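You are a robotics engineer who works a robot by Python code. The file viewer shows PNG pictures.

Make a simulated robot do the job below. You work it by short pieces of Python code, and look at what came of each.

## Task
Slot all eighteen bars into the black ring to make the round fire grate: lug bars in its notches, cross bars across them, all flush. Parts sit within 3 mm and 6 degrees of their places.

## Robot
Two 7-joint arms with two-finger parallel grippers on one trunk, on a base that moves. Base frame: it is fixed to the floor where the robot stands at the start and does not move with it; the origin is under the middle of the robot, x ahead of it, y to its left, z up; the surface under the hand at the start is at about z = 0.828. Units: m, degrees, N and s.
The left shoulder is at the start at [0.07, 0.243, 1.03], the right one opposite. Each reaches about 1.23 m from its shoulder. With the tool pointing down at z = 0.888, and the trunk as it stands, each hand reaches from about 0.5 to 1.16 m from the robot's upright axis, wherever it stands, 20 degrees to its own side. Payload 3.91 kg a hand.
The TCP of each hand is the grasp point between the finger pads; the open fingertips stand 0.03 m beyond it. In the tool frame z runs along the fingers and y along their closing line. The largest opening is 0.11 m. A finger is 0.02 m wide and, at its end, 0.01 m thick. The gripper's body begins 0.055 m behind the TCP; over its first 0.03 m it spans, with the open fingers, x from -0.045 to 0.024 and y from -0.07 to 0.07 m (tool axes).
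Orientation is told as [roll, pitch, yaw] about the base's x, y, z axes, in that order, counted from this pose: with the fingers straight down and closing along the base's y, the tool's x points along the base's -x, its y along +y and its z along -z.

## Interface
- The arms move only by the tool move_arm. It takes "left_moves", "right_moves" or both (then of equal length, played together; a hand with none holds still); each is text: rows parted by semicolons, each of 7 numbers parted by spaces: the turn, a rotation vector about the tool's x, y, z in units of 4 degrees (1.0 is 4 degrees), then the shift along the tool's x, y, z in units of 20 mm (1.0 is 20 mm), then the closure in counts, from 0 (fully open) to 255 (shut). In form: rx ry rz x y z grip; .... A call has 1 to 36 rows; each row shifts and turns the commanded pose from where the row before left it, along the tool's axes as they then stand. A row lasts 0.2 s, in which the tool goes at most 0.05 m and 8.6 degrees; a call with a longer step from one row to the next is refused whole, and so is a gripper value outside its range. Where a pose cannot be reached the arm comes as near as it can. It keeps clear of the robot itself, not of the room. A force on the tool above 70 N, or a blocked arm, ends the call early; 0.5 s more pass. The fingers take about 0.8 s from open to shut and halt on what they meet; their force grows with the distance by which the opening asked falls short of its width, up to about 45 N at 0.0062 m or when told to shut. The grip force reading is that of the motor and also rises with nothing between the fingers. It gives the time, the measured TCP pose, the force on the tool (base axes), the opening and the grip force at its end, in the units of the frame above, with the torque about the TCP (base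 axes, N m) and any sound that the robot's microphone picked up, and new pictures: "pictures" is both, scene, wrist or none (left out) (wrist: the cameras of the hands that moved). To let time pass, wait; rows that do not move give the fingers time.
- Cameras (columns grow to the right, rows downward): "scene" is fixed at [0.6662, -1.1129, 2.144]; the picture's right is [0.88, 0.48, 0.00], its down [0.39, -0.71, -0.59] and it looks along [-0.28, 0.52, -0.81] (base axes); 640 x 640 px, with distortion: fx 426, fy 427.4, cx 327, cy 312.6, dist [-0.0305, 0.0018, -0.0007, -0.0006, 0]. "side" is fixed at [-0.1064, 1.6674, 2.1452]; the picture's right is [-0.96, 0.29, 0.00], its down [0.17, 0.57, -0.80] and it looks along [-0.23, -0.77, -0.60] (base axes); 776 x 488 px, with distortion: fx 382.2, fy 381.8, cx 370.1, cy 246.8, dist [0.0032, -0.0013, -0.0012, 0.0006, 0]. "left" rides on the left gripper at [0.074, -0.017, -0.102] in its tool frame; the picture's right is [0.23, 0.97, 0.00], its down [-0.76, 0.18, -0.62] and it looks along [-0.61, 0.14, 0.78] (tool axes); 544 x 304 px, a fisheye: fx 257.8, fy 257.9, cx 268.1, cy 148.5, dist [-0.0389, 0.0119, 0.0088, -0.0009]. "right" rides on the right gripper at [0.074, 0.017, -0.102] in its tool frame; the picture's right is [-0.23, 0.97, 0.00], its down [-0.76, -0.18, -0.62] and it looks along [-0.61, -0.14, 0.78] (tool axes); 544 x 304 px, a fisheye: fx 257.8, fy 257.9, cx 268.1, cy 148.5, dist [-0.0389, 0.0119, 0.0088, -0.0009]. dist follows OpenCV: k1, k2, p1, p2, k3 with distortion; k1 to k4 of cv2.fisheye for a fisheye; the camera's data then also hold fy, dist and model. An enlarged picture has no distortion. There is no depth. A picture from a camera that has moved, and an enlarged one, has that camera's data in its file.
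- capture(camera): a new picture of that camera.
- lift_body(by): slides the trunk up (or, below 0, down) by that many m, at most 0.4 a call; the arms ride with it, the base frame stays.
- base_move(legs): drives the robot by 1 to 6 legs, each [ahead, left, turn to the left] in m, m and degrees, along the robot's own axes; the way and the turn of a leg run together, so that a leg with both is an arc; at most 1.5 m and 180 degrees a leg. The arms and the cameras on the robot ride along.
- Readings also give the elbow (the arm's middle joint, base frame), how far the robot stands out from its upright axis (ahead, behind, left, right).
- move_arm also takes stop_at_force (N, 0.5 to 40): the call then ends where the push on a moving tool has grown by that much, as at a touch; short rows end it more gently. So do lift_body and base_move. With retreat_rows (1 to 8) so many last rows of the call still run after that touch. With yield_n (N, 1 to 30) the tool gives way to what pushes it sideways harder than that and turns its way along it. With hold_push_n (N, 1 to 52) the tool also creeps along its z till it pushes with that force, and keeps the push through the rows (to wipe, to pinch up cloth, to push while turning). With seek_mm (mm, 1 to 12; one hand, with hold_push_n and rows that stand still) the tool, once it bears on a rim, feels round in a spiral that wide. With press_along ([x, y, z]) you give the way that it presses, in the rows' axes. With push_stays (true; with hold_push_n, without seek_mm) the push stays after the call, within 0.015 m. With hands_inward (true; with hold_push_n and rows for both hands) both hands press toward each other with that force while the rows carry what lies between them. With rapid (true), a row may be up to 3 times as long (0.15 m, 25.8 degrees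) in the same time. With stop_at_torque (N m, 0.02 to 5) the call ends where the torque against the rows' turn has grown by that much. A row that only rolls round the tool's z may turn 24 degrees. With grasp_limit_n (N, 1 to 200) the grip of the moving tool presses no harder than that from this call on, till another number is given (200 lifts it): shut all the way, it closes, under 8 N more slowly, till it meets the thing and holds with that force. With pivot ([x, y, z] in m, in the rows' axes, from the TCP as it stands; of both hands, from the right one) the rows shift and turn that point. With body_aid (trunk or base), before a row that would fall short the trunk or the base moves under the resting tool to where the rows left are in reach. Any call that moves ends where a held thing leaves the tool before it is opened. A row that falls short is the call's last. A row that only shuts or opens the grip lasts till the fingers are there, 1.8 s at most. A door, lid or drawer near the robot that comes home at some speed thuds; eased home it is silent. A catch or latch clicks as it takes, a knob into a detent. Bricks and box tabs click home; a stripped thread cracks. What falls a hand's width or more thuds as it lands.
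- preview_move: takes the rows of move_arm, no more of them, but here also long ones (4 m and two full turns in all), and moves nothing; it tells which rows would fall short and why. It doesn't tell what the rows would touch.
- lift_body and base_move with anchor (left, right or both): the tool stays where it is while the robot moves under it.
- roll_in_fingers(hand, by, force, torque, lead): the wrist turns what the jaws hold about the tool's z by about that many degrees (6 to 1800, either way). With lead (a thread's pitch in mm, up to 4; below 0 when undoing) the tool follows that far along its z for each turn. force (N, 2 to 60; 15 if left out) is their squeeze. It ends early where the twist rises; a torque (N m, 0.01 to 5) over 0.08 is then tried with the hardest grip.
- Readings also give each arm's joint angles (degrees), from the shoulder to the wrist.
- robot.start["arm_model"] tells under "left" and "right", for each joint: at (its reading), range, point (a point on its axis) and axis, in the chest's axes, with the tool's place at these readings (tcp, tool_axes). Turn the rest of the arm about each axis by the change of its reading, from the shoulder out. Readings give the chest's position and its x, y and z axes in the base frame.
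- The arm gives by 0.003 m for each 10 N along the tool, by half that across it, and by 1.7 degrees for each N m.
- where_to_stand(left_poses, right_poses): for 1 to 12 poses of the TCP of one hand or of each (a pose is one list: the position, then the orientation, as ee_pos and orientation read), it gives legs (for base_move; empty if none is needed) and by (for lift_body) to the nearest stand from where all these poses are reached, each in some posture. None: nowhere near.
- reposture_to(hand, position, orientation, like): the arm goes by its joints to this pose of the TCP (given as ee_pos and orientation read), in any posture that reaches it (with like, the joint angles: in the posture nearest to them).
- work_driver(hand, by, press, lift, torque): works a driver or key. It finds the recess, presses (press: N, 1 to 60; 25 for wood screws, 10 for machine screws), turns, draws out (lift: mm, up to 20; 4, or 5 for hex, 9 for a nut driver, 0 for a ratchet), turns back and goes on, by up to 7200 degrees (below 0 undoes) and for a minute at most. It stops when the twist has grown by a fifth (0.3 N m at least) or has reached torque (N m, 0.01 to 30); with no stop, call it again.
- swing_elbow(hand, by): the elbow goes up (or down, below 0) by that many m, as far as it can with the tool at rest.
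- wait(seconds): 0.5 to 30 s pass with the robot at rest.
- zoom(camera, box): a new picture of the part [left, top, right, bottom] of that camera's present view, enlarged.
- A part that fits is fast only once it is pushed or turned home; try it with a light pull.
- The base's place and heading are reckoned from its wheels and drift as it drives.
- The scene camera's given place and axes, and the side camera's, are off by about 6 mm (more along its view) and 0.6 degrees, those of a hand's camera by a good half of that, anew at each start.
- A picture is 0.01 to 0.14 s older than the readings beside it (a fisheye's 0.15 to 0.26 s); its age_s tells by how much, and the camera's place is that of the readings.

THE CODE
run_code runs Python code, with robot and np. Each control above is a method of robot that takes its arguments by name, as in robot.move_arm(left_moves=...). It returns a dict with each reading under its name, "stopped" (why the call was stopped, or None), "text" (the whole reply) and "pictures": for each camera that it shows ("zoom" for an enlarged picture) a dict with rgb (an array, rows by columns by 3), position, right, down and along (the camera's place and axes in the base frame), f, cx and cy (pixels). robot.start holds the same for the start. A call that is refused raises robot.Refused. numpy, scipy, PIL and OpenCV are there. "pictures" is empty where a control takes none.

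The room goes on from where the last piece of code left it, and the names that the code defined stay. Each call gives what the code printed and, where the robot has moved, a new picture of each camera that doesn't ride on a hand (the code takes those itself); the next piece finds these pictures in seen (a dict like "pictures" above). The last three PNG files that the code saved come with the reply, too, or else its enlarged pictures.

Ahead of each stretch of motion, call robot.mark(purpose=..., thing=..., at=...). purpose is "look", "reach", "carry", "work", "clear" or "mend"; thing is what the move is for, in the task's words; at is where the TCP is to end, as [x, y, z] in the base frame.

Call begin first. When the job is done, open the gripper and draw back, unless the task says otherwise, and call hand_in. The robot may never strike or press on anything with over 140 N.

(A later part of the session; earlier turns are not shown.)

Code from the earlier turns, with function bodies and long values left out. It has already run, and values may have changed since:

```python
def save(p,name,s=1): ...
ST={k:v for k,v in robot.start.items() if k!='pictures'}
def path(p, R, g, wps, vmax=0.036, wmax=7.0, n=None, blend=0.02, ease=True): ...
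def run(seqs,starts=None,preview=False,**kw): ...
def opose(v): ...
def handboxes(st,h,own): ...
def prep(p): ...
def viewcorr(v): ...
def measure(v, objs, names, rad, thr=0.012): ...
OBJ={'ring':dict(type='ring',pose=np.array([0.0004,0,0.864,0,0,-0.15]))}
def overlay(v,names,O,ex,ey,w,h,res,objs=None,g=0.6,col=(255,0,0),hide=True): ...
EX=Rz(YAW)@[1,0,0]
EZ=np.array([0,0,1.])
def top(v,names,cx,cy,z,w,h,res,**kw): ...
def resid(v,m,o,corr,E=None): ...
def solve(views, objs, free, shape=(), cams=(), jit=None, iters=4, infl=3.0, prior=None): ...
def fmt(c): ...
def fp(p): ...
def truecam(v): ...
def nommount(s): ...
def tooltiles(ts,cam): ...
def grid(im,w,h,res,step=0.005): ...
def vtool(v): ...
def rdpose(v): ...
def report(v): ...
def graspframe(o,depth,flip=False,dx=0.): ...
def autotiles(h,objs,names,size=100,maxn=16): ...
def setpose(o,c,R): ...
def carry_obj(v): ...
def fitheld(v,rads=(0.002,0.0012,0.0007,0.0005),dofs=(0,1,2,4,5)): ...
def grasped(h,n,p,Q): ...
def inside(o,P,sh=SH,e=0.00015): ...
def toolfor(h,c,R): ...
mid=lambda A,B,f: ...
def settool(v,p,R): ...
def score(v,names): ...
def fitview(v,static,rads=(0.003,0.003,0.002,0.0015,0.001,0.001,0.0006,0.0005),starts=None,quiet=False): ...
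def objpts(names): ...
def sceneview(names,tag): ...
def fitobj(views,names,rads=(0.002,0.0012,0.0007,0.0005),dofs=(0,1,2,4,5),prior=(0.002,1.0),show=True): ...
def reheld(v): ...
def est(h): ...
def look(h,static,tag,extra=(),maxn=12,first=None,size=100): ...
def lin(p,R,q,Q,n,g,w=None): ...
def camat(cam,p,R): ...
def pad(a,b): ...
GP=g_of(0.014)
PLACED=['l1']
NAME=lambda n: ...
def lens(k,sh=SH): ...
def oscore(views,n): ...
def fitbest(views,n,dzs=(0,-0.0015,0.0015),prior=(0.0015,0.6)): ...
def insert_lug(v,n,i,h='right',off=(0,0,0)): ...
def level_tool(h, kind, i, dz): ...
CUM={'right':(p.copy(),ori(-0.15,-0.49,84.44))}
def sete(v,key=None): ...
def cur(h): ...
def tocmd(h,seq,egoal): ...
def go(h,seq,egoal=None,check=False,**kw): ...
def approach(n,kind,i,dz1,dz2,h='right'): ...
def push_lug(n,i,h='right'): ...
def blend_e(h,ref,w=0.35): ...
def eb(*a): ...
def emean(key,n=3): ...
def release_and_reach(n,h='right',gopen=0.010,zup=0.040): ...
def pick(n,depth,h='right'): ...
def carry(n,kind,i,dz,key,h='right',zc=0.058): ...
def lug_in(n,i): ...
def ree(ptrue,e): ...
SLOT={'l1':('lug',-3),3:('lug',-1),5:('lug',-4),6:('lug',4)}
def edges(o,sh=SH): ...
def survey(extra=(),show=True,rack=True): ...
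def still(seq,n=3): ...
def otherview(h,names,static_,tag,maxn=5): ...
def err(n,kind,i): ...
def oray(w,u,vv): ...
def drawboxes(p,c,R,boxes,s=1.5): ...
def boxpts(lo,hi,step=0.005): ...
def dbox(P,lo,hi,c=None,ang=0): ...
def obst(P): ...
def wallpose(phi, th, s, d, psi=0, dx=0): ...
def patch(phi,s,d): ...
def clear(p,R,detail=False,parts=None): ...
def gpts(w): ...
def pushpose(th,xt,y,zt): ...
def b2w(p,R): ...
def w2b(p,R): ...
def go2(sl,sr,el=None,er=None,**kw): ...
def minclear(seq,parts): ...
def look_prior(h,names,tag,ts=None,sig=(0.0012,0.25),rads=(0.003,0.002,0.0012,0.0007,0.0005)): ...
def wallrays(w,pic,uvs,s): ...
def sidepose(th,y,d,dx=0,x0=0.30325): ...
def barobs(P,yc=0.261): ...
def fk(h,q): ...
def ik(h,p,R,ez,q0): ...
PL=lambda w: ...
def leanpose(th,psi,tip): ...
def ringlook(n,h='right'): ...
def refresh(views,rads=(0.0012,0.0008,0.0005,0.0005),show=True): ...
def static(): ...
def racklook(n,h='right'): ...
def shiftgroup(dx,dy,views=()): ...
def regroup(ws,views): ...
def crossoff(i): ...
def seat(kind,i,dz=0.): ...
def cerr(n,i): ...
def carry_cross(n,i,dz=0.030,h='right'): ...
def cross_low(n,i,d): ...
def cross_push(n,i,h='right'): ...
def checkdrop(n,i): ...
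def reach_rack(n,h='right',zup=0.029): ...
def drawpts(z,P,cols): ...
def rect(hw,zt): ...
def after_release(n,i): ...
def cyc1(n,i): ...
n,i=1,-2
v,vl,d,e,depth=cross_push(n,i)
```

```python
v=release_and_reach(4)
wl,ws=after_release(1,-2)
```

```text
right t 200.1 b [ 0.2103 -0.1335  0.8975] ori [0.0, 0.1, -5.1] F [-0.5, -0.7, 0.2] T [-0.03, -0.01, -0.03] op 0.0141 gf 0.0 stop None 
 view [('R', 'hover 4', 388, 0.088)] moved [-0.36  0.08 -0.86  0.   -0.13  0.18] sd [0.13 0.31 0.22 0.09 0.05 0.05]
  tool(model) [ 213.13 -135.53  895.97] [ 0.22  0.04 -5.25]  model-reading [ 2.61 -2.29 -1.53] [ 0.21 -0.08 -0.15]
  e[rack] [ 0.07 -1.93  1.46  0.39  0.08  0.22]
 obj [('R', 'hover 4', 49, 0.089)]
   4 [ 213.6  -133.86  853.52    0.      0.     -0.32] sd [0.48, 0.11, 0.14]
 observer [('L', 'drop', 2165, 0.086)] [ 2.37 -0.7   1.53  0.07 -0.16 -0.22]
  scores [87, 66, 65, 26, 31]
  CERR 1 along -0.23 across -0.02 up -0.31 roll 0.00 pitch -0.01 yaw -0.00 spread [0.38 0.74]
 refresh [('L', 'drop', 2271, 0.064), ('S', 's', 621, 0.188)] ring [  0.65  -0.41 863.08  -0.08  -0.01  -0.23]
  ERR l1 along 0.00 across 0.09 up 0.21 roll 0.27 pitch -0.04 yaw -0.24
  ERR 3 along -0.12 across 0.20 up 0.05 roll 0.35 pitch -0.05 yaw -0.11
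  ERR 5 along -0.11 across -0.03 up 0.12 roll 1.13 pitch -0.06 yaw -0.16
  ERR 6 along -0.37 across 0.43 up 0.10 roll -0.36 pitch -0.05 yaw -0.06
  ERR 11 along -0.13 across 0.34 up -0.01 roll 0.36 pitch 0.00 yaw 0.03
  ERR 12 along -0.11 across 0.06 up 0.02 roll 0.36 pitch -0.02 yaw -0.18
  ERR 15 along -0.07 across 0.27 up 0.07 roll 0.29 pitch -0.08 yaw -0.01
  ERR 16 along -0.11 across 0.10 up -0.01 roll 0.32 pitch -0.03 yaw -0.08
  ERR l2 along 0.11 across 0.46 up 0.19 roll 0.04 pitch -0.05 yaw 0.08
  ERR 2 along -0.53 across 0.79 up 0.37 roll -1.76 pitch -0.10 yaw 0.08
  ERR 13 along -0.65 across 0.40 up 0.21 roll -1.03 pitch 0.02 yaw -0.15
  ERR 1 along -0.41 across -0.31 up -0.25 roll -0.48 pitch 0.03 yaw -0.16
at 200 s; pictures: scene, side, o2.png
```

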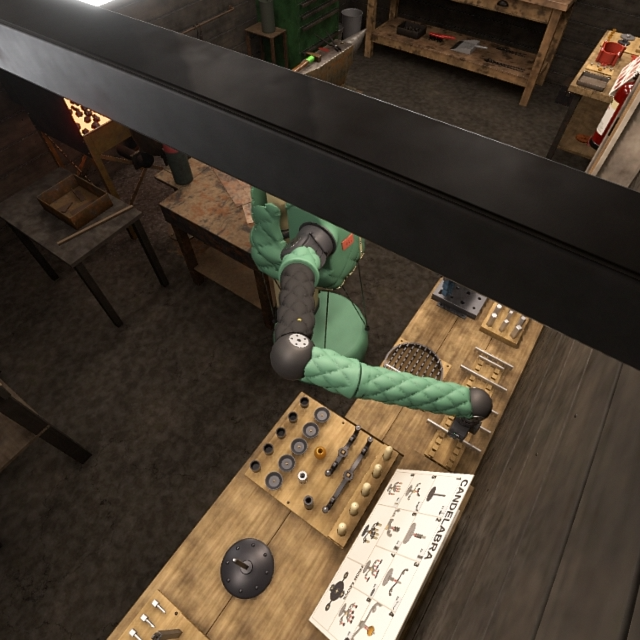

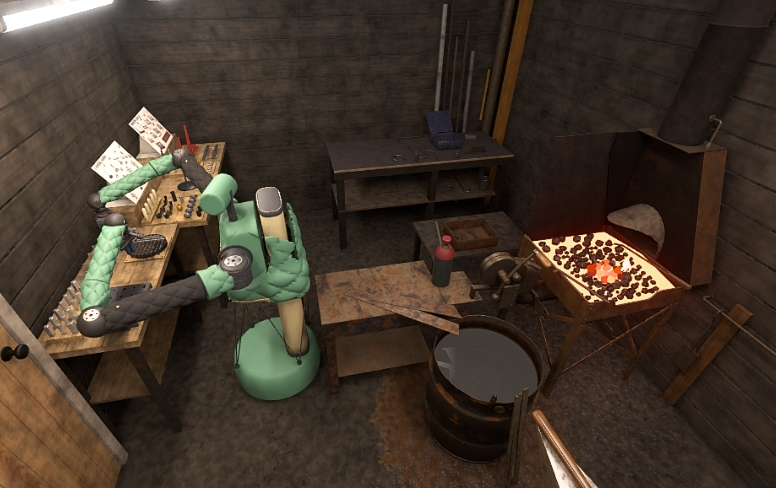

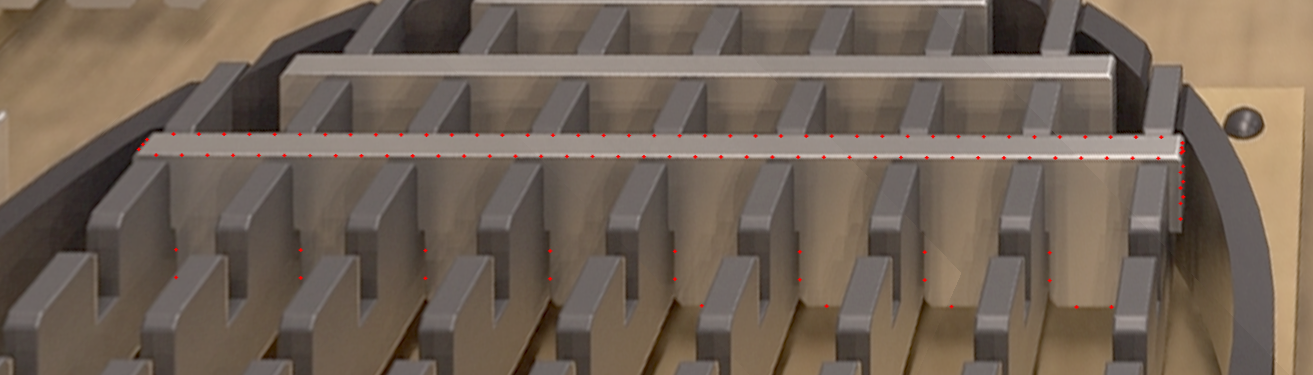

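```python
def cyc(n,i):
    v,vl,d=cyc1(n,i); _,e=cerr(n,i)
    assert abs(d[0])<2.5 and abs(d[1])<2.5 and 26<d[2]<35 and np.abs(e).max()<1.5 and score(vl,[n])>50,'hover check'
    v,vl,d,e=cross_low(n,i,d)
    assert abs(d[0])<1.3 and abs(d[1])<1.3,'low check'
    return cross_push(n,i)
n,i=4,-1
v,vl,d,e,depth=cyc(n,i)
```

```text
right t 201.7 b [ 0.212  -0.1328  0.8764] ori [-0.2, -0.1, -5.2] F [0.5, 0.2, 0.5] T [0.01, 0.07, 0.0] op 0.0042 gf 45.0 stop None 
right t 205.0 b [-0.0043 -0.0209  0.9141] ori [-0.4, 0.0, -5.3] F [-0.2, 0.7, -1.3] T [0.0, -0.02, 0.02] op 0.0041 gf 45.4 stop None 
 view [('R', 'ring 4', 1453, 0.081)] score 959 sd [0.15 0.19 0.07 0.06 0.04 0.03] jit [ 0.04  0.54  2.12  0.01 -0.04 -0.04]
  tool(model) [ -0.34 -20.64 912.6 ] [-0.18 -0.15 -5.19]  model-reading [ 3.96 -0.13 -1.5 ] [ 0.2  -0.17  0.11]
 observer [('L', 'obs', 1753, 0.066)] [ 2.07 -0.75  2.1   0.06 -0.17 -0.21]
 obj [('R', 'ring 4', 36, 0.052), ('L', 'obs', 152, 0.091)]
   4 [ -0.82 -20.76 893.11  -0.63  -0.06  -0.35] sd [0.11, 0.13, 0.11, 0.33, 0.11, 0.14]
   score [25, 122]
   in tool [ 0.53 -0.07 19.49] [-0.44  0.1  -0.16]
  CERR 4 along -1.07 across -0.41 up 30.00 roll -0.55 pitch -0.05 yaw -0.12 spread [0.14 0.24]
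  e[crosshover] [-0.27 -1.95  0.83  0.17 -0.19  0.3 ]
  CERR 4 along -1.07 across -0.41 up 30.00 roll -0.55 pitch -0.05 yaw -0.12 spread [0.14 0.24]
right t 207.0 b [-0.002  -0.0193  0.8983] ori [0.2, 0.1, -5.2] F [0.0, 0.0, -1.0] T [-0.01, 0.0, 0.0] op 0.0041 gf 45.3 stop None 
 view [('R', 'ring 4', 1409, 0.084)] score 903 sd [0.13 0.17 0.06 0.06 0.04 0.02] jit [-1.32 -0.53  1.83  0.04  0.15  0.02]
  tool(model) [  0.78 -20.91 896.45] [ 0.38  0.18 -5.15]  model-reading [ 2.66 -1.9  -1.85] [0.18 0.07 0.05]
 observer [('L', 'obs', 1797, 0.064)] [ 2.15 -0.67  1.67  0.05 -0.14 -0.2 ]
 obj [('R', 'ring 4', 37, 0.044), ('L', 'obs', 127, 0.112)]
   4 [  0.25 -20.86 876.99   0.02   0.36  -0.36] sd [0.12, 0.13, 0.12, 0.32, 0.13, 0.15]
   score [28, 99]
   in tool [ 0.47 -0.09 19.47] [-0.35  0.17 -0.21]
  CERR 4 along -0.09 across -0.34 up 13.88 roll 0.10 pitch 0.37 yaw -0.13 spread [0.14 0.24]
  e[crosslow] [ 0.1  -2.05  0.72  0.29  0.12  0.19]
right t 208.6 b [-0.001  -0.0199  0.894 ] ori [0.0, -0.1, -5.1] F [-1.5, -0.2, -1.9] T [0.01, 0.07, -0.03] op 0.0041 gf 45.4 stop None 
  mean force [-1.5, -0.25, -1.49] depth 7.53
 view [('R', 'ring 4', 1406, 0.097)] score 877 sd [0.12 0.17 0.06 0.06 0.04 0.02] jit [ 0.5   1.05  1.2  -0.04  0.13 -0.06]
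  tool(model) [  1.21 -20.21 890.92] [ 0.21 -0.16 -5.11]  model-reading [ 2.14 -0.53 -3.08] [ 0.2  -0.08 -0.01]
 observer [('L', 'obs', 1824, 0.081)] [ 2.16 -0.87  1.49  0.01 -0.15 -0.18]
 obj [('R', 'ring 4', 35, 0.037), ('L', 'obs', 109, 0.106)]
   4 [  0.71 -20.21 871.54  -0.31  -0.07  -0.27] sd [0.15, 0.13, 0.13, 0.36, 0.14, 0.16]
   score [27, 85]
   in tool [ 0.55 -0.07 19.38] [-0.52  0.09 -0.16]
  CERR 4 along 0.45 across 0.25 up 8.43 roll -0.23 pitch -0.06 yaw -0.04 spread [0.14 0.24]
at 209 s; pictures: scene, side, o2.png
```

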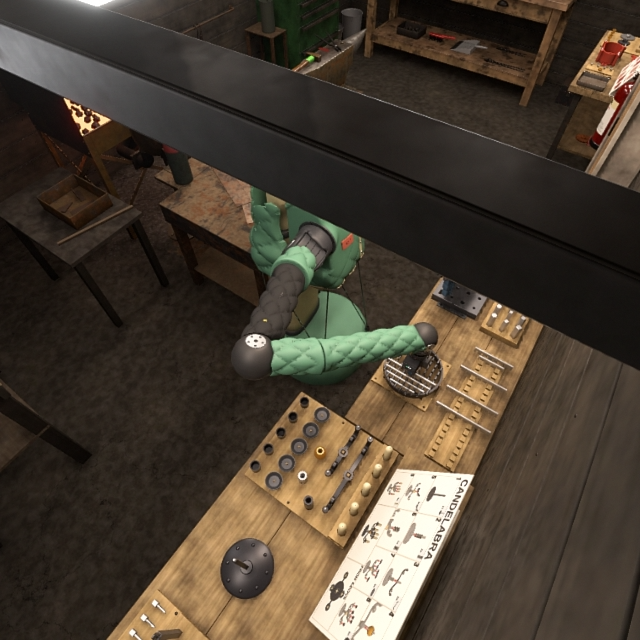

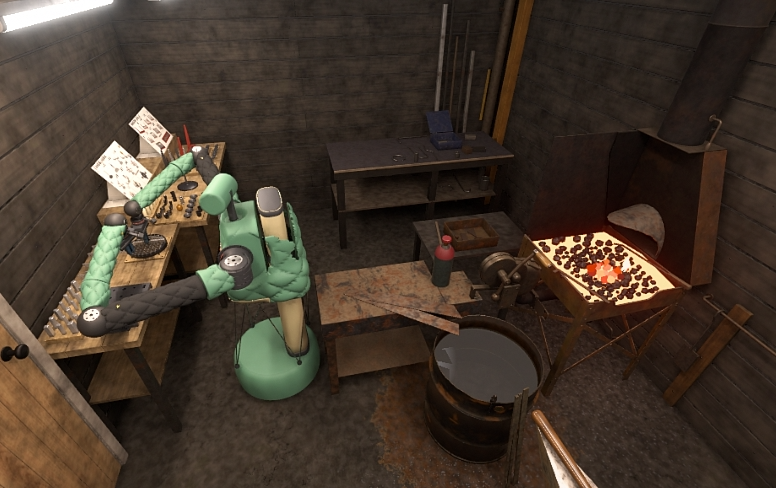

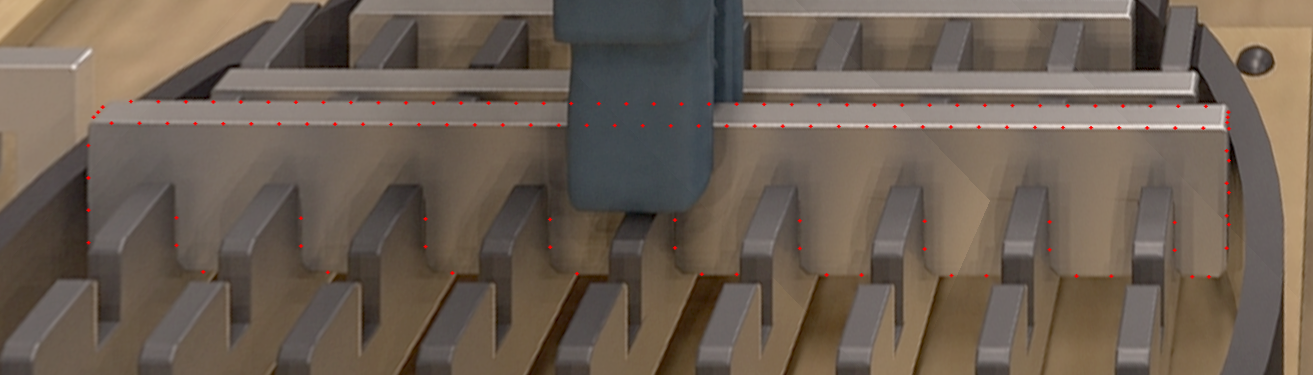

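```python
v=release_and_reach(7)
wl,ws=after_release(4,-1)
```

```text
right t 212.0 b [ 0.2119 -0.0628  0.8979] ori [-0.3, 0.0, -5.2] F [-0.8, 0.5, -0.3] T [-0.03, -0.01, -0.02] op 0.0141 gf 0.0 stop None 
 view [('R', 'hover 7', 490, 0.095)] moved [-0.42  0.59 -0.63  0.05  0.01 -0.03] sd [0.12 0.29 0.18 0.09 0.04 0.05]
  tool(model) [213.94 -63.5  895.62] [-0.09 -0.01 -5.18]  model-reading [ 2.   -0.91 -2.28] [ 0.21 -0.03  0.02]
  e[rack] [ 0.35 -2.4   1.24  0.16  0.02  0.35]
 obj [('R', 'hover 7', 41, 0.069)]
   7 [213.94 -61.87 853.25   0.     0.    -0.33] sd [0.48, 0.1, 0.14]
 observer [('L', 'drop', 2130, 0.079)] [ 1.97 -0.94  1.09 -0.   -0.15 -0.18]
  scores [95, 86, 66, 32, 34]
  CERR 4 along 0.23 across -0.02 up -0.05 roll 0.00 pitch -0.10 yaw -0.00 spread [0.14 0.24]
 refresh [('L', 'drop', 2254, 0.065), ('S', 's', 12, 0.074)] ring [  0.56  -0.34 863.08  -0.08  -0.01  -0.22]
  ERR l1 along -0.06 across 0.06 up 0.15 roll 0.36 pitch -0.04 yaw -0.28
  ERR 3 along 0.11 across 0.19 up 0.23 roll 0.38 pitch -0.09 yaw -0.10
  ERR 5 along -0.26 across -0.04 up 0.01 roll 1.26 pitch -0.05 yaw -0.18
  ERR 6 along -0.11 across 0.42 up 0.18 roll -0.47 pitch -0.11 yaw 0.01
  ERR 11 along 0.19 across 0.33 up 0.24 roll 0.37 pitch -0.06 yaw 0.02
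  ERR 12 along 0.09 across 0.15 up 0.19 roll 0.37 pitch -0.07 yaw -0.16
  ERR 15 along 0.03 across 0.15 up 0.16 roll 0.40 pitch -0.10 yaw -0.04
  ERR 16 along 0.01 across 0.17 up 0.10 roll 0.31 pitch -0.07 yaw -0.06
  ERR l2 along 0.28 across 0.53 up 0.34 roll 0.00 pitch -0.09 yaw 0.13
  ERR 2 along -0.49 across 0.79 up 0.38 roll -2.20 pitch -0.05 yaw 0.01
  ERR 13 along -0.66 across 0.41 up 0.23 roll -1.46 pitch 0.06 yaw -0.20
  ERR 1 along -0.35 across -0.24 up -0.20 roll -0.96 pitch 0.06 yaw -0.18
  ERR 4 along 0.04 across -0.23 up -0.14 roll -0.43 pitch 0.01 yaw -0.15
at 212 s; pictures: scene, side, o2.png
```

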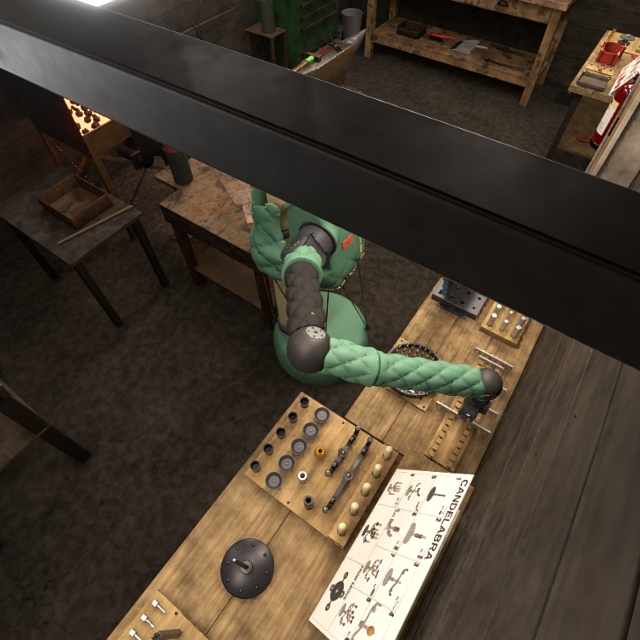

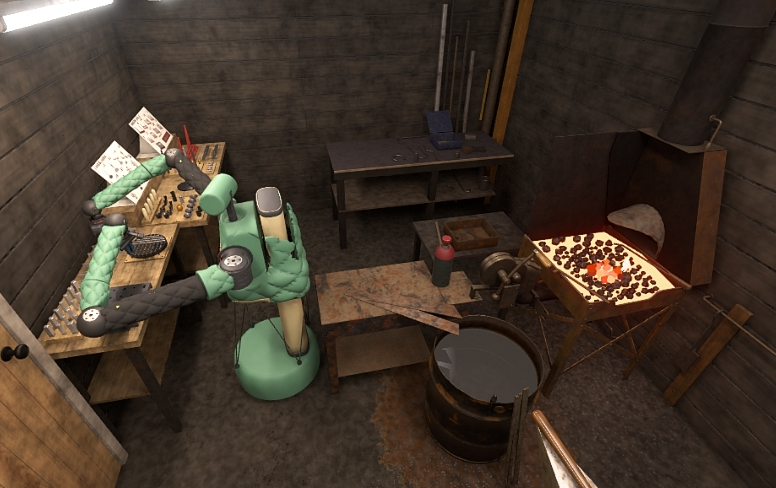

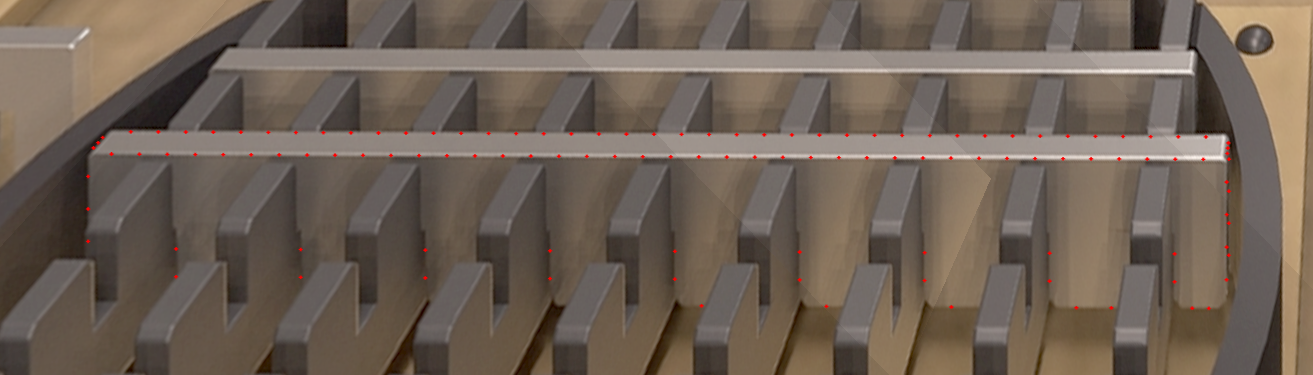

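```python
def unroll():
    for m in PLACED:
        if SLOT[m][0]=='cross': OBJ[m]['pose'][3]=0.
unroll()
n,i=7,0
v,vl,d,e,depth=cyc(n,i)
```

```text
right t 213.7 b [ 0.2108 -0.059   0.8739] ori [-0.2, 0.0, -5.5] F [0.8, -0.4, -0.3] T [0.01, -0.04, 0.02] op 0.0046 gf 44.7 stop None 
right t 216.8 b [-0.0041  0.0005  0.9136] ori [-0.2, 0.1, -5.5] F [-0.7, 0.6, -1.8] T [-0.01, 0.02, 0.02] op 0.0045 gf 45.5 stop None 
 view [('R', 'ring 7', 1536, 0.108)] score 980 sd [0.15 0.19 0.06 0.06 0.04 0.03] jit [-0.43  1.09  1.16  0.06  0.24 -0.03]
  tool(model) [ -0.62  -0.5  912.5 ] [ 0.07  0.1  -5.43]  model-reading [ 3.34 -1.34 -1.1 ] [ 0.26 -0.03  0.07]
 observer [('L', 'obs', 1665, 0.065)] [ 1.86 -0.7   1.66  0.06 -0.13 -0.19]
 obj [('R', 'ring 7', 34, 0.09), ('L', 'obs', 146, 0.098)]
   7 [ -0.66  -0.51 893.01  -1.05   0.13  -0.68] sd [0.11, 0.13, 0.12, 0.34, 0.12, 0.14]
   score [20, 118]
   in tool [ 0.01 -0.04 19.48] [-1.12  0.03 -0.25]
  CERR 7 along -0.94 across -0.46 up 29.94 roll -0.97 pitch 0.14 yaw -0.46 spread [0.22 0.27]
  e[crosshover] [-0.79 -2.28  0.58  0.44  0.06  0.12]
  CERR 7 along -0.94 across -0.46 up 29.94 roll -0.97 pitch 0.14 yaw -0.46 spread [0.22 0.27]
right t 218.8 b [-0.0028  0.0004  0.8989] ori [0.6, 0.0, -5.1] F [0.6, -0.6, -1.6] T [-0.04, 0.0, 0.01] op 0.0045 gf 45.1 stop None 
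 view [('R', 'ring 7', 1495, 0.108)] score 921 sd [0.13 0.16 0.05 0.06 0.04 0.02] jit [-1.33  0.7   1.57 -0.05  0.21 -0.02]
  tool(model) [  0.1   -0.06 896.42] [ 0.85 -0.09 -4.93]  model-reading [ 2.9  -0.67 -2.48] [ 0.24 -0.12  0.17]
 observer [('L', 'obs', 1702, 0.07)] [ 2.15 -0.76  1.33  0.03 -0.12 -0.19]
 obj [('R', 'ring 7', 33, 0.055), ('L', 'obs', 107, 0.073)]
   7 [  0.09   0.12 876.77  -0.1   -0.12  -0.16] sd [0.14, 0.14, 0.13, 0.34, 0.14, 0.16]
   score [24, 87]
   in tool [ 0.04 -0.12 19.65] [-0.95 -0.03 -0.23]
  CERR 7 along -0.13 across 0.39 up 13.69 roll -0.02 pitch -0.11 yaw 0.05 spread [0.22 0.27]
  e[crosslow] [-0.36 -1.4   0.58  0.21 -0.06  0.21]
right t 220.4 b [-0.0027  0.0009  0.8926] ori [0.6, 0.0, -5.1] F [0.2, -0.2, -1.6] T [-0.01, -0.03, 0.0] op 0.0045 gf 45.0 stop None 
  mean force [0.04, -0.07, -1.77] depth 7.35
 view [('R', 'ring 7', 1391, 0.103)] score 868 sd [0.13 0.17 0.06 0.06 0.04 0.02] jit [-0.63 -0.04  3.3  -0.01  0.09 -0.05]
  tool(model) [  0.9   -0.41 890.66] [ 0.84  0.02 -4.96]  model-reading [ 3.46 -1.58 -1.94] [0.24 0.   0.14]
 observer [('L', 'obs', 1737, 0.073)] [ 2.19 -0.8   1.51  0.03 -0.13 -0.2 ]
 obj [('R', 'ring 7', 32, 0.071), ('L', 'obs', 107, 0.106)]
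   7 [  0.65  -0.16 871.16  -0.04  -0.06  -0.11] sd [0.14, 0.14, 0.13, 0.35, 0.14, 0.15]
   score [25, 87]
   in tool [ 0.24 -0.04 19.5 ] [-0.88 -0.09 -0.14]
  CERR 7 along 0.41 across 0.14 up 8.09 roll 0.04 pitch -0.05 yaw 0.11 spread [0.22 0.27]
at 220 s; pictures: scene, side, o2.png
```

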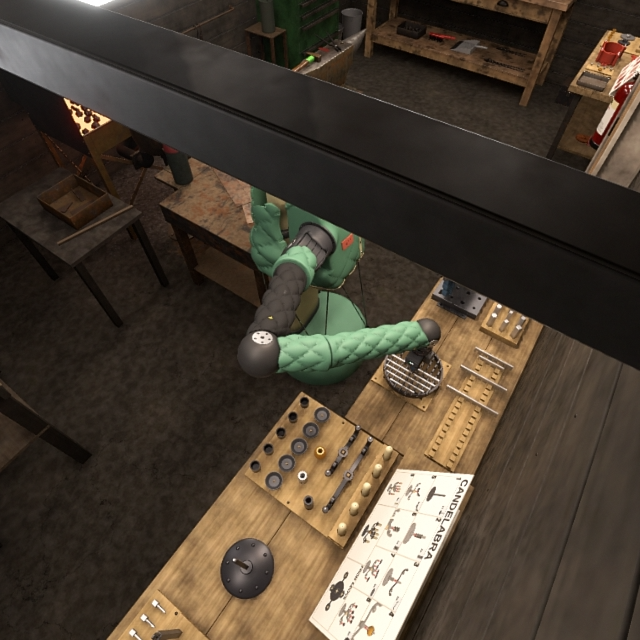

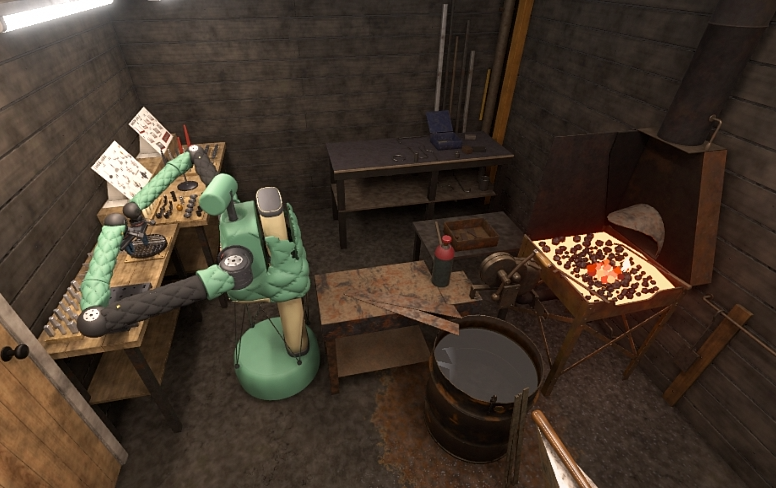

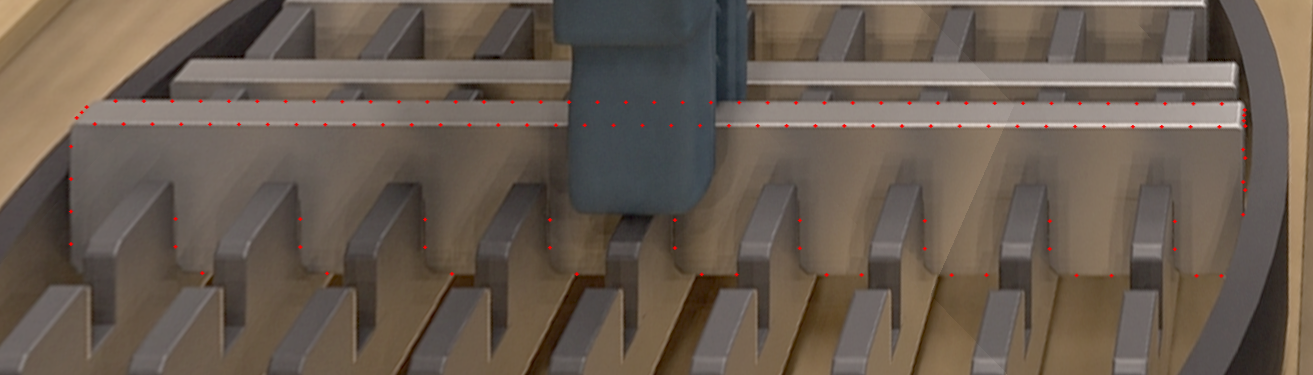

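```python
v=release_and_reach(10)
wl,ws=after_release(7,0); unroll()
```

```text
right t 223.8 b [0.2107 0.0113 0.8985] ori [-0.1, 0.1, -5.0] F [-0.1, -0.2, -0.5] T [0.04, 0.02, -0.01] op 0.0142 gf 0.0 stop None 
 view [('R', 'hover 10', 390, 0.068)] moved [ 0.99 -0.61 -0.24 -0.03 -0.05  0.1 ] sd [0.18 0.34 0.26 0.09 0.06 0.07]
  tool(model) [213.95  11.03 896.41] [ 0.16  0.09 -4.98]  model-reading [ 3.2  -0.56 -2.09] [ 0.26 -0.03  0.02]
  e[rack] [ 0.15 -0.55  1.68  0.38  0.14  0.55]
 obj [('R', 'hover 10', 42, 0.076)]
   10 [214.39  10.1  853.12   0.     0.    -0.32] sd [0.47, 0.11, 0.15]
 observer [('L', 'drop', 2121, 0.075)] [ 2.1  -0.95  1.12  0.01 -0.14 -0.18]
  scores [94, 50, 60, 34, 28]
  CERR 7 along -0.10 across -0.02 up -0.19 roll 0.00 pitch -0.13 yaw -0.00 spread [0.22 0.27]
 refresh [('L', 'drop', 2247, 0.075), ('S', 's', 845, 0.124)] ring [  0.43  -0.3  863.08  -0.08  -0.01  -0.28]
  ERR l1 along 0.16 across 0.08 up 0.31 roll 0.31 pitch -0.10 yaw -0.23
  ERR 3 along 0.10 across 0.19 up 0.22 roll 0.32 pitch -0.11 yaw -0.08
  ERR 5 along -0.46 across -0.06 up -0.13 roll 1.17 pitch -0.02 yaw -0.18
  ERR 6 along -0.06 across 0.38 up 0.12 roll -0.52 pitch -0.09 yaw 0.01
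  ERR 11 along 0.08 across 0.26 up 0.13 roll 0.30 pitch -0.07 yaw 0.01
  ERR 12 along 0.07 across 0.18 up 0.15 roll 0.28 pitch -0.07 yaw -0.15
  ERR 15 along 0.07 across 0.15 up 0.19 roll 0.36 pitch -0.11 yaw -0.05
  ERR 16 along 0.07 across 0.25 up 0.14 roll 0.17 pitch -0.08 yaw -0.03
  ERR l2 along 0.01 across 0.31 up 0.09 roll 0.01 pitch -0.03 yaw 0.06
  ERR 2 along -0.28 across 0.14 up -0.06 roll -0.45 pitch -0.08 yaw 0.05
  ERR 13 along -0.53 across -0.01 up -0.07 roll -0.47 pitch -0.06 yaw -0.02
  ERR 1 along -0.51 across -0.05 up -0.09 roll -0.53 pitch -0.07 yaw 0.03
  ERR 4 along -0.04 across -0.14 up -0.09 roll -0.52 pitch -0.04 yaw -0.05
  ERR 7 along -0.41 across 0.12 up -0.14 roll -0.43 pitch -0.08 yaw -0.07
at 224 s; pictures: scene, side, o2.png
```

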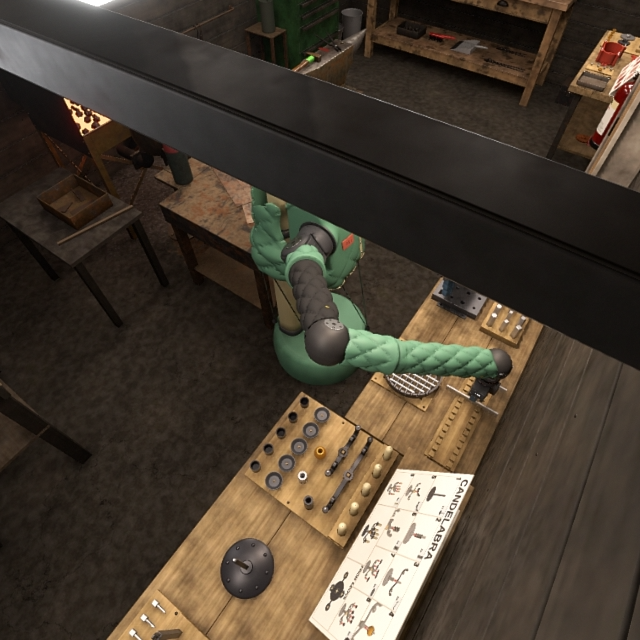

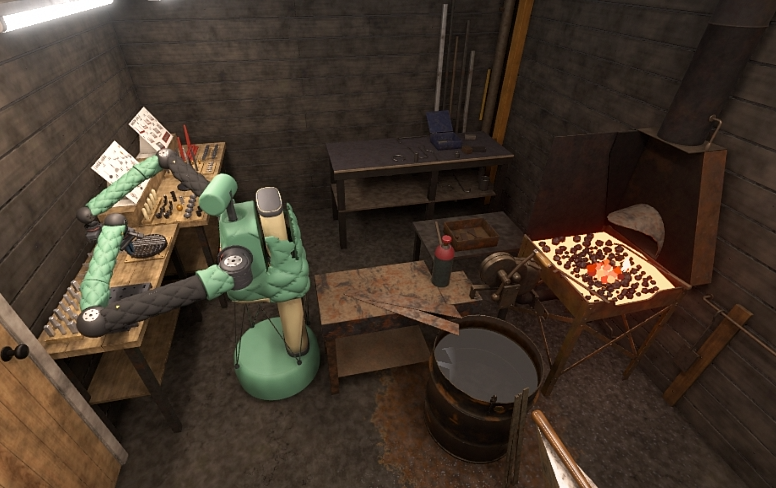

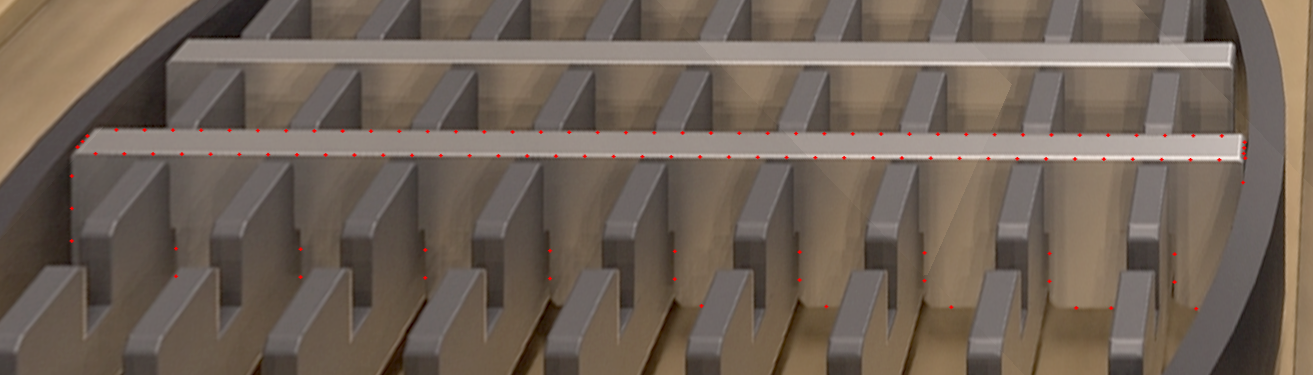

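```python
n,i=10,1
v,vl,d,e,depth=cyc(n,i)
```

```text
right t 225.4 b [0.2102 0.0124 0.8744] ori [-0.5, -0.2, -5.4] F [0.6, 0.6, 1.1] T [0.01, -0.04, 0.0] op 0.0041 gf 45.0 stop None 
right t 228.5 b [-0.0026  0.021   0.9163] ori [-0.5, -0.2, -5.4] F [0.1, 0.7, -1.5] T [0.01, 0.03, -0.01] op 0.0041 gf 45.1 stop None 
 view [('R', 'ring 10', 1632, 0.08)] score 1139 sd [0.14 0.16 0.07 0.05 0.04 0.02] jit [-0.6   0.77  1.69  0.05  0.05  0.06]
  tool(model) [  0.61  20.48 914.27] [-0.25 -0.2  -5.52]  model-reading [ 3.2  -0.85 -2.03] [ 0.25 -0.02 -0.12]
 observer [('L', 'obs', 1631, 0.075)] [ 2.35 -0.51  1.65  0.05 -0.17 -0.16]
 obj [('R', 'ring 10', 33, 0.071), ('L', 'obs', 144, 0.088)]
   10 [  0.73  20.25 894.07   0.11   0.01  -0.69] sd [0.11, 0.12, 0.12, 0.34, 0.12, 0.14]
   score [23, 115]
   in tool [-0.05 -0.15 20.2 ] [ 0.36  0.21 -0.17]
  CERR 10 along 0.37 across 0.68 up 31.02 roll 0.19 pitch 0.02 yaw -0.40 spread [0.17 0.32]
  e[crosshover] [ 0.01 -1.4   2.01  0.13 -0.25  0.04]
  CERR 10 along 0.37 across 0.68 up 31.02 roll 0.19 pitch 0.02 yaw -0.40 spread [0.17 0.32]
right t 230.5 b [-0.0035  0.02    0.8997] ori [-0.3, 0.0, -5.0] F [0.9, -0.4, -1.5] T [0.02, 0.01, 0.0] op 0.0041 gf 45.0 stop None 
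 view [('R', 'ring 10', 1543, 0.075)] score 1072 sd [0.13 0.14 0.06 0.05 0.04 0.02] jit [ 0.12  0.25  1.6  -0.    0.12 -0.  ]
  tool(model) [  0.92  19.88 896.92] [-0.17 -0.15 -4.97]  model-reading [ 4.35 -0.48 -2.78] [ 0.12 -0.16  0.03]
 observer [('L', 'obs', 1622, 0.077)] [ 2.42 -0.62  1.51  0.05 -0.17 -0.15]
 obj [('R', 'ring 10', 34, 0.031), ('L', 'obs', 112, 0.061)]
   10 [  0.98  19.68 876.63   0.35  -0.01  -0.14] sd [0.12, 0.13, 0.13, 0.33, 0.14, 0.15]
   score [28, 89]
   in tool [-0.   -0.14 20.29] [ 0.52  0.15 -0.16]
  CERR 10 along 0.62 across 0.18 up 13.58 roll 0.43 pitch 0.01 yaw 0.15 spread [0.17 0.32]
  e[crosslow] [ 0.65 -1.51  1.06  0.51 -0.09  0.28]
right t 232.1 b [-0.0027  0.0218  0.8917] ori [-0.9, 0.0, -5.1] F [1.4, 1.8, -0.4] T [0.05, -0.03, -0.05] op 0.0041 gf 44.8 stop None 
  mean force [1.5, 1.84, -1.11] depth 6.71
 view [('R', 'ring 10', 1471, 0.088)] score 979 sd [0.13 0.15 0.07 0.05 0.04 0.02] jit [ 0.74  0.98  0.29  0.06 -0.09 -0.03]
  tool(model) [  0.08  19.74 890.45] [-0.71  0.01 -5.05]  model-reading [ 2.6  -2.34 -1.25] [ 0.19 -0.    0.05]
 observer [('L', 'obs', 1607, 0.085)] [ 2.49 -0.44  1.72  0.06 -0.19 -0.13]
 obj [('R', 'ring 10', 32, 0.033), ('L', 'obs', 95, 0.09)]
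   10 [  0.17  19.32 870.32  -0.38   0.27  -0.35] sd [0.16, 0.13, 0.14, 0.36, 0.15, 0.16]
   score [26, 78]
   in tool [-0.1  -0.17 20.14] [ 0.33  0.26 -0.3 ]
  CERR 10 along -0.24 across -0.32 up 7.27 roll -0.30 pitch 0.28 yaw -0.07 spread [0.17 0.32]
at 232 s; pictures: scene, side, o2.png
```

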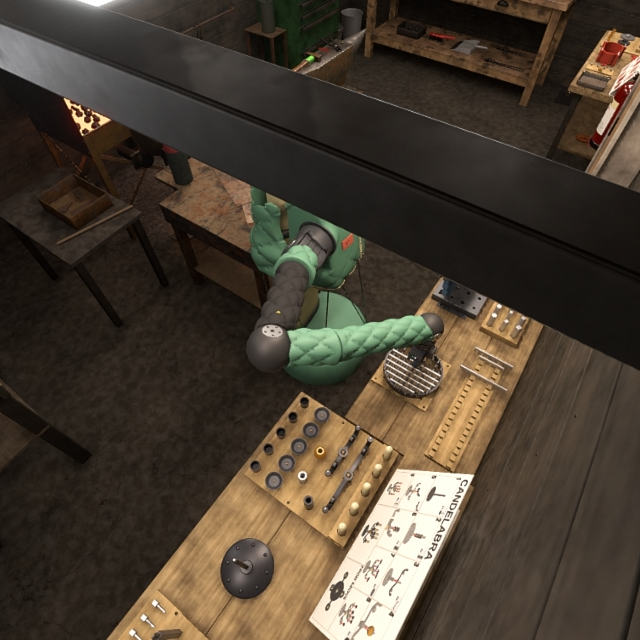

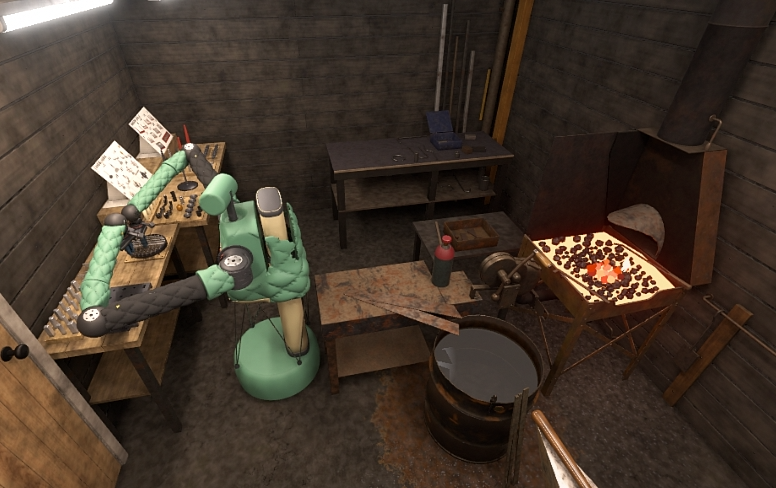

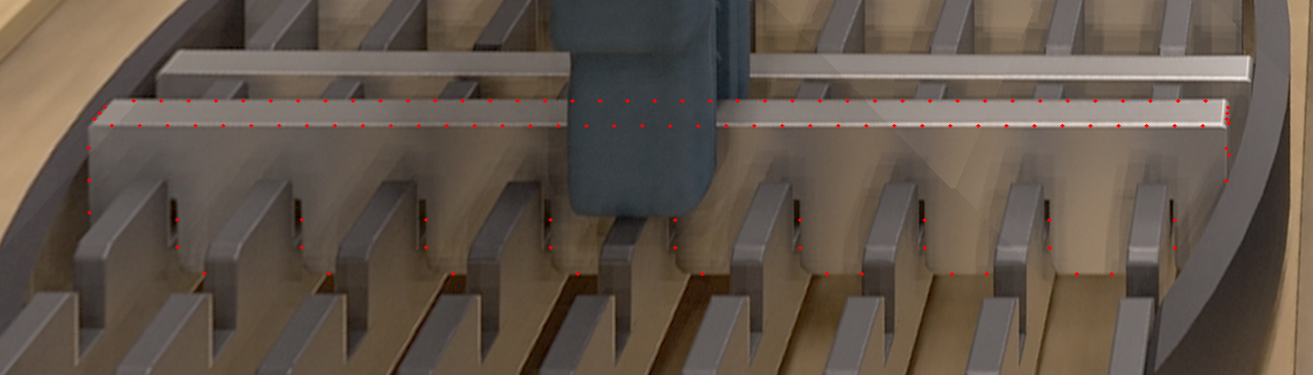

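```python
v=release_and_reach(14)
wl,ws=after_release(10,1); unroll()
print({k:ST[k] for k in ST if 'joint' in k or 'elbow' in k})
```

```text
right t 235.7 b [0.2124 0.107  0.8983] ori [-0.4, -0.2, -5.5] F [0.1, 0.1, -0.3] T [0.01, 0.03, 0.03] op 0.0144 gf 0.1 stop None 
 view [('R', 'hover 14', 336, 0.046)] moved [ 1.59 -0.87  0.17  0.01 -0.12  0.06] sd [0.27 0.27 0.15 0.11 0.07 0.06]
  tool(model) [214.93 106.34 896.35] [-0.27 -0.16 -5.57]  model-reading [ 2.48 -0.89 -1.95] [ 0.14  0.02 -0.07]
  e[rack] [ 0.2  -1.38  1.83  0.04 -0.08  0.13]
 obj [('R', 'hover 14', 52, 0.063)]
   14 [214.94 106.08 852.98   0.     0.    -0.34] sd [0.45, 0.08, 0.12]
 observer [('L', 'drop', 2122, 0.09)] [ 2.5  -0.53  1.46  0.04 -0.2  -0.13]
  scores [90, 63, 64, 39, 21]
  CERR 10 along -0.11 across -0.02 up -0.01 roll 0.00 pitch -0.04 yaw -0.00 spread [0.17 0.32]
 refresh [('L', 'drop', 2223, 0.076), ('S', 's', 2139, 0.135)] ring [  0.48  -0.26 863.08  -0.08  -0.01  -0.32]
  ERR l1 along -0.21 across 0.15 up 0.06 roll 0.20 pitch -0.04 yaw -0.16
  ERR 3 along -0.09 across 0.21 up 0.11 roll 0.20 pitch -0.08 yaw -0.08
  ERR 5 along -0.24 across 0.08 up 0.07 roll 1.04 pitch -0.06 yaw -0.04
  ERR 6 along -0.11 across 0.36 up 0.09 roll -0.50 pitch -0.03 yaw -0.02
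  ERR 11 along -0.13 across 0.19 up -0.01 roll 0.14 pitch 0.01 yaw -0.03
  ERR 12 along -0.13 across 0.22 up 0.04 roll 0.25 pitch -0.02 yaw -0.11
  ERR 15 along -0.13 across 0.14 up 0.09 roll 0.27 pitch -0.09 yaw -0.04
  ERR 16 along -0.10 across 0.27 up 0.02 roll -0.11 pitch 0.02 yaw -0.02
  ERR l2 along -0.11 across 0.26 up 0.06 roll -0.12 pitch 0.02 yaw 0.01
  ERR 2 along -0.28 across 0.02 up -0.06 roll -0.43 pitch -0.10 yaw 0.11
  ERR 13 along -0.49 across -0.12 up -0.08 roll -0.53 pitch -0.08 yaw 0.03
  ERR 1 along -0.49 across -0.14 up -0.10 roll -0.52 pitch -0.08 yaw 0.05
  ERR 4 along -0.04 across -0.24 up -0.10 roll -0.61 pitch -0.07 yaw 0.01
  ERR 7 along -0.44 across 0.09 up -0.11 roll -0.63 pitch -0.08 yaw -0.05
  ERR 10 along -0.23 across -0.37 up -0.17 roll -0.75 pitch -0.08 yaw 0.05
{'left_joint angles': [91.9, 22.6, -71.3, 118.8, -86.0, 91.7, -114.1], 'left_elbow': [0.5824, 0.4177, 1.0572], 'right_joint angles': [-52.7, 139.7, 44.1, 99.4, 115.0, -68.1, 48.6], 'right_elbow': [0.4307, -0.5713, 1.2672], "left joints allow a turn about the tool's z of": [50.0, -290.0], "right joints allow a turn about the tool's z of": [130.0, -220.0]}
at 236 s; pictures: scene, side, o2.png
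```

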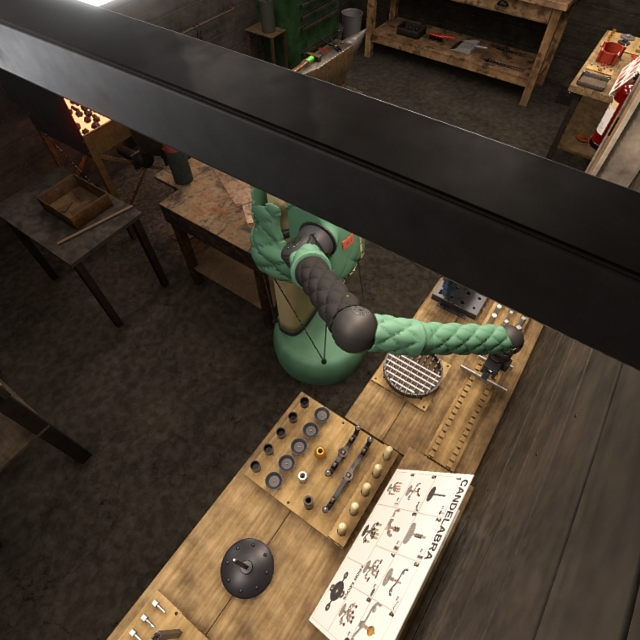

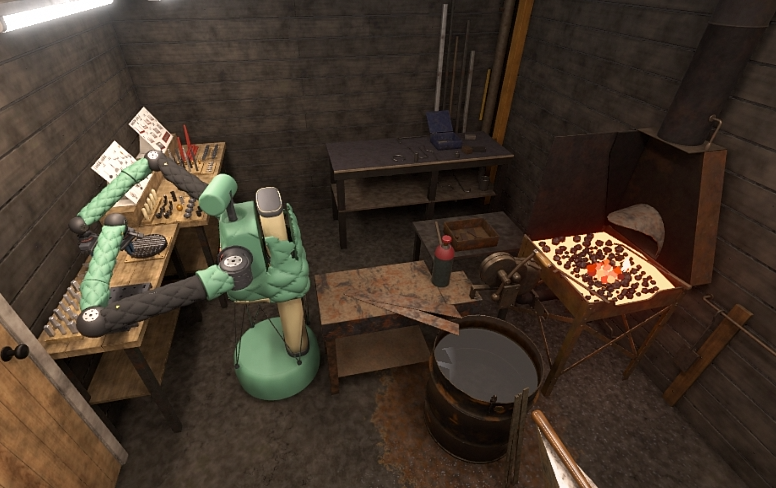

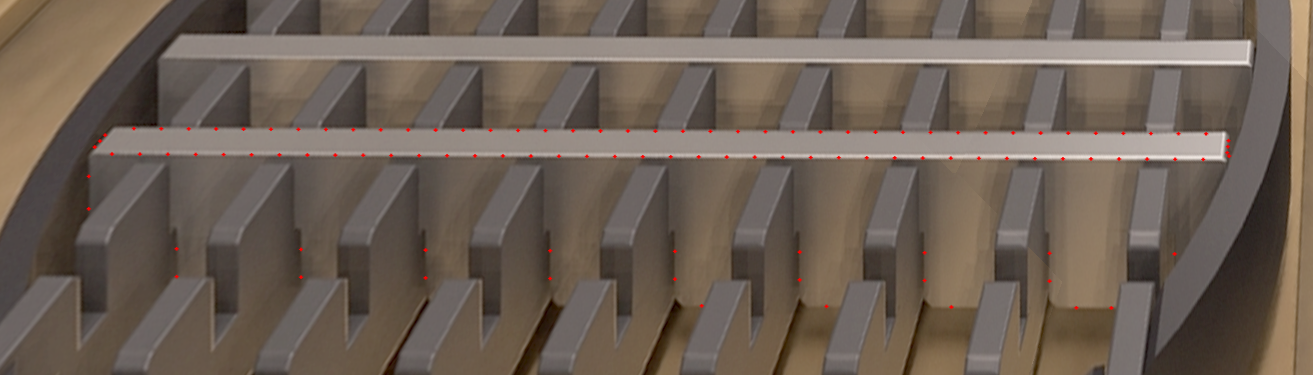

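```python
p,R=cur('right')
for m in (17,18):
    q,Q=graspframe(OBJ[m],-0.016); q2,_=graspframe(OBJ[m],0.007)
    seq=path(p,R,GP,[(q+[0,0,0.014],Q,GP),(q,Q,GP),(q2,Q,GP)],vmax=0.03,blend=0.005)
    cs,e1=tocmd('right',seq,None); print(m,run({'right':cs},starts={'right':CUM['right']},preview=True))
n,i=14,2
v,vl,d,e,depth=cyc(n,i)
```

```text
17 every row is in reach
18 every row is in reach
right t 237.3 b [0.2105 0.1076 0.8741] ori [0.2, 0.1, -4.9] F [0.3, -0.6, 0.9] T [0.01, -0.08, 0.0] op 0.0039 gf 44.8 stop None 
right t 240.4 b [-0.0017  0.0418  0.9154] ori [-0.5, 0.3, -5.1] F [-0.5, 0.3, -0.9] T [-0.01, -0.01, -0.01] op 0.0039 gf 45.3 stop None 
 view [('R', 'ring 14', 1735, 0.072)] score 1235 sd [0.13 0.14 0.07 0.05 0.04 0.02] jit [ 0.19 -0.29  2.25  0.06  0.02 -0.11]
  tool(model) [  0.75  41.01 912.15] [-0.36  0.15 -5.13]  model-reading [ 2.33 -1.01 -3.25] [ 0.12 -0.16 -0.03]
 observer [('L', 'obs', 1545, 0.079)] [ 2.77 -0.41  1.71  0.06 -0.21 -0.15]
 obj [('R', 'ring 14', 37, 0.06), ('L', 'obs', 125, 0.078)]
   14 [  1.05  40.82 892.56  -1.27  -0.11  -0.24] sd [0.12, 0.13, 0.13, 0.33, 0.14, 0.14]
   score [27, 102]
   in tool [-0.35 -0.06 19.59] [-0.91 -0.26 -0.11]
  CERR 14 along 0.55 across 0.93 up 29.54 roll -1.19 pitch -0.10 yaw 0.08 spread [0.12 0.08]
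  e[crosshover] [-0.11 -0.52  0.27 -0.03  0.04  0.35]
  CERR 14 along 0.55 across 0.93 up 29.54 roll -1.19 pitch -0.10 yaw 0.08 spread [0.12 0.08]
right t 242.4 b [-0.0019  0.0385  0.8986] ori [0.7, 0.3, -5.2] F [0.2, 0.6, -1.9] T [0.05, -0.02, -0.02] op 0.0039 gf 45.1 stop None 
 view [('R', 'ring 14', 1587, 0.065)] score 1155 sd [0.12 0.14 0.07 0.05 0.04 0.02] jit [ 0.11  0.23  2.1  -0.07  0.07  0.02]
  tool(model) [  1.07  38.89 896.65] [ 0.9   0.34 -5.11]  model-reading [ 2.95  0.15 -1.95] [0.2  0.02 0.09]
 observer [('L', 'obs', 1530, 0.086)] [ 2.68 -0.56  1.63  0.05 -0.22 -0.14]
 obj [('R', 'ring 14', 38, 0.038), ('L', 'obs', 107, 0.072)]
   14 [  1.29  39.09 877.12   0.25   0.13  -0.29] sd [0.14, 0.13, 0.14, 0.32, 0.15, 0.15]
   score [30, 87]
   in tool [-0.34 -0.1  19.53] [-0.64 -0.21 -0.18]
  CERR 14 along 0.75 across -0.46 up 14.10 roll 0.33 pitch 0.14 yaw 0.03 spread [0.12 0.08]
  e[crosslow] [ 0.75 -1.56  0.57  0.23  0.09  0.39]
right t 244.0 b [-0.0016  0.0402  0.8934] ori [0.5, 0.3, -5.0] F [-1.1, 0.2, -1.6] T [0.03, 0.01, 0.0] op 0.0039 gf 45.2 stop None 
  mean force [-0.61, 0.34, -1.55] depth 7.47
 view [('R', 'ring 14', 1630, 0.069)] score 1178 sd [0.11 0.13 0.07 0.05 0.04 0.02] jit [-0.19  0.4   3.02  0.03  0.05  0.02]
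  tool(model) [  0.71  39.37 891.24] [ 0.53  0.19 -5.11]  model-reading [ 2.24 -1.04 -2.16] [ 0.02 -0.11 -0.11]
 observer [('L', 'obs', 1511, 0.09)] [ 2.5  -0.46  1.58  0.06 -0.2  -0.13]
 obj [('R', 'ring 14', 42, 0.037), ('L', 'obs', 98, 0.103)]
   14 [  0.95  39.45 871.82  -0.07   0.07  -0.31] sd [0.14, 0.13, 0.14, 0.33, 0.15, 0.14]
   score [32, 79]
   in tool [-0.3  -0.1  19.41] [-0.6  -0.13 -0.2 ]
  CERR 14 along 0.41 across -0.16 up 8.80 roll 0.01 pitch 0.08 yaw 0.01 spread [0.12 0.08]
at 244 s; pictures: scene, side, o2.png
```

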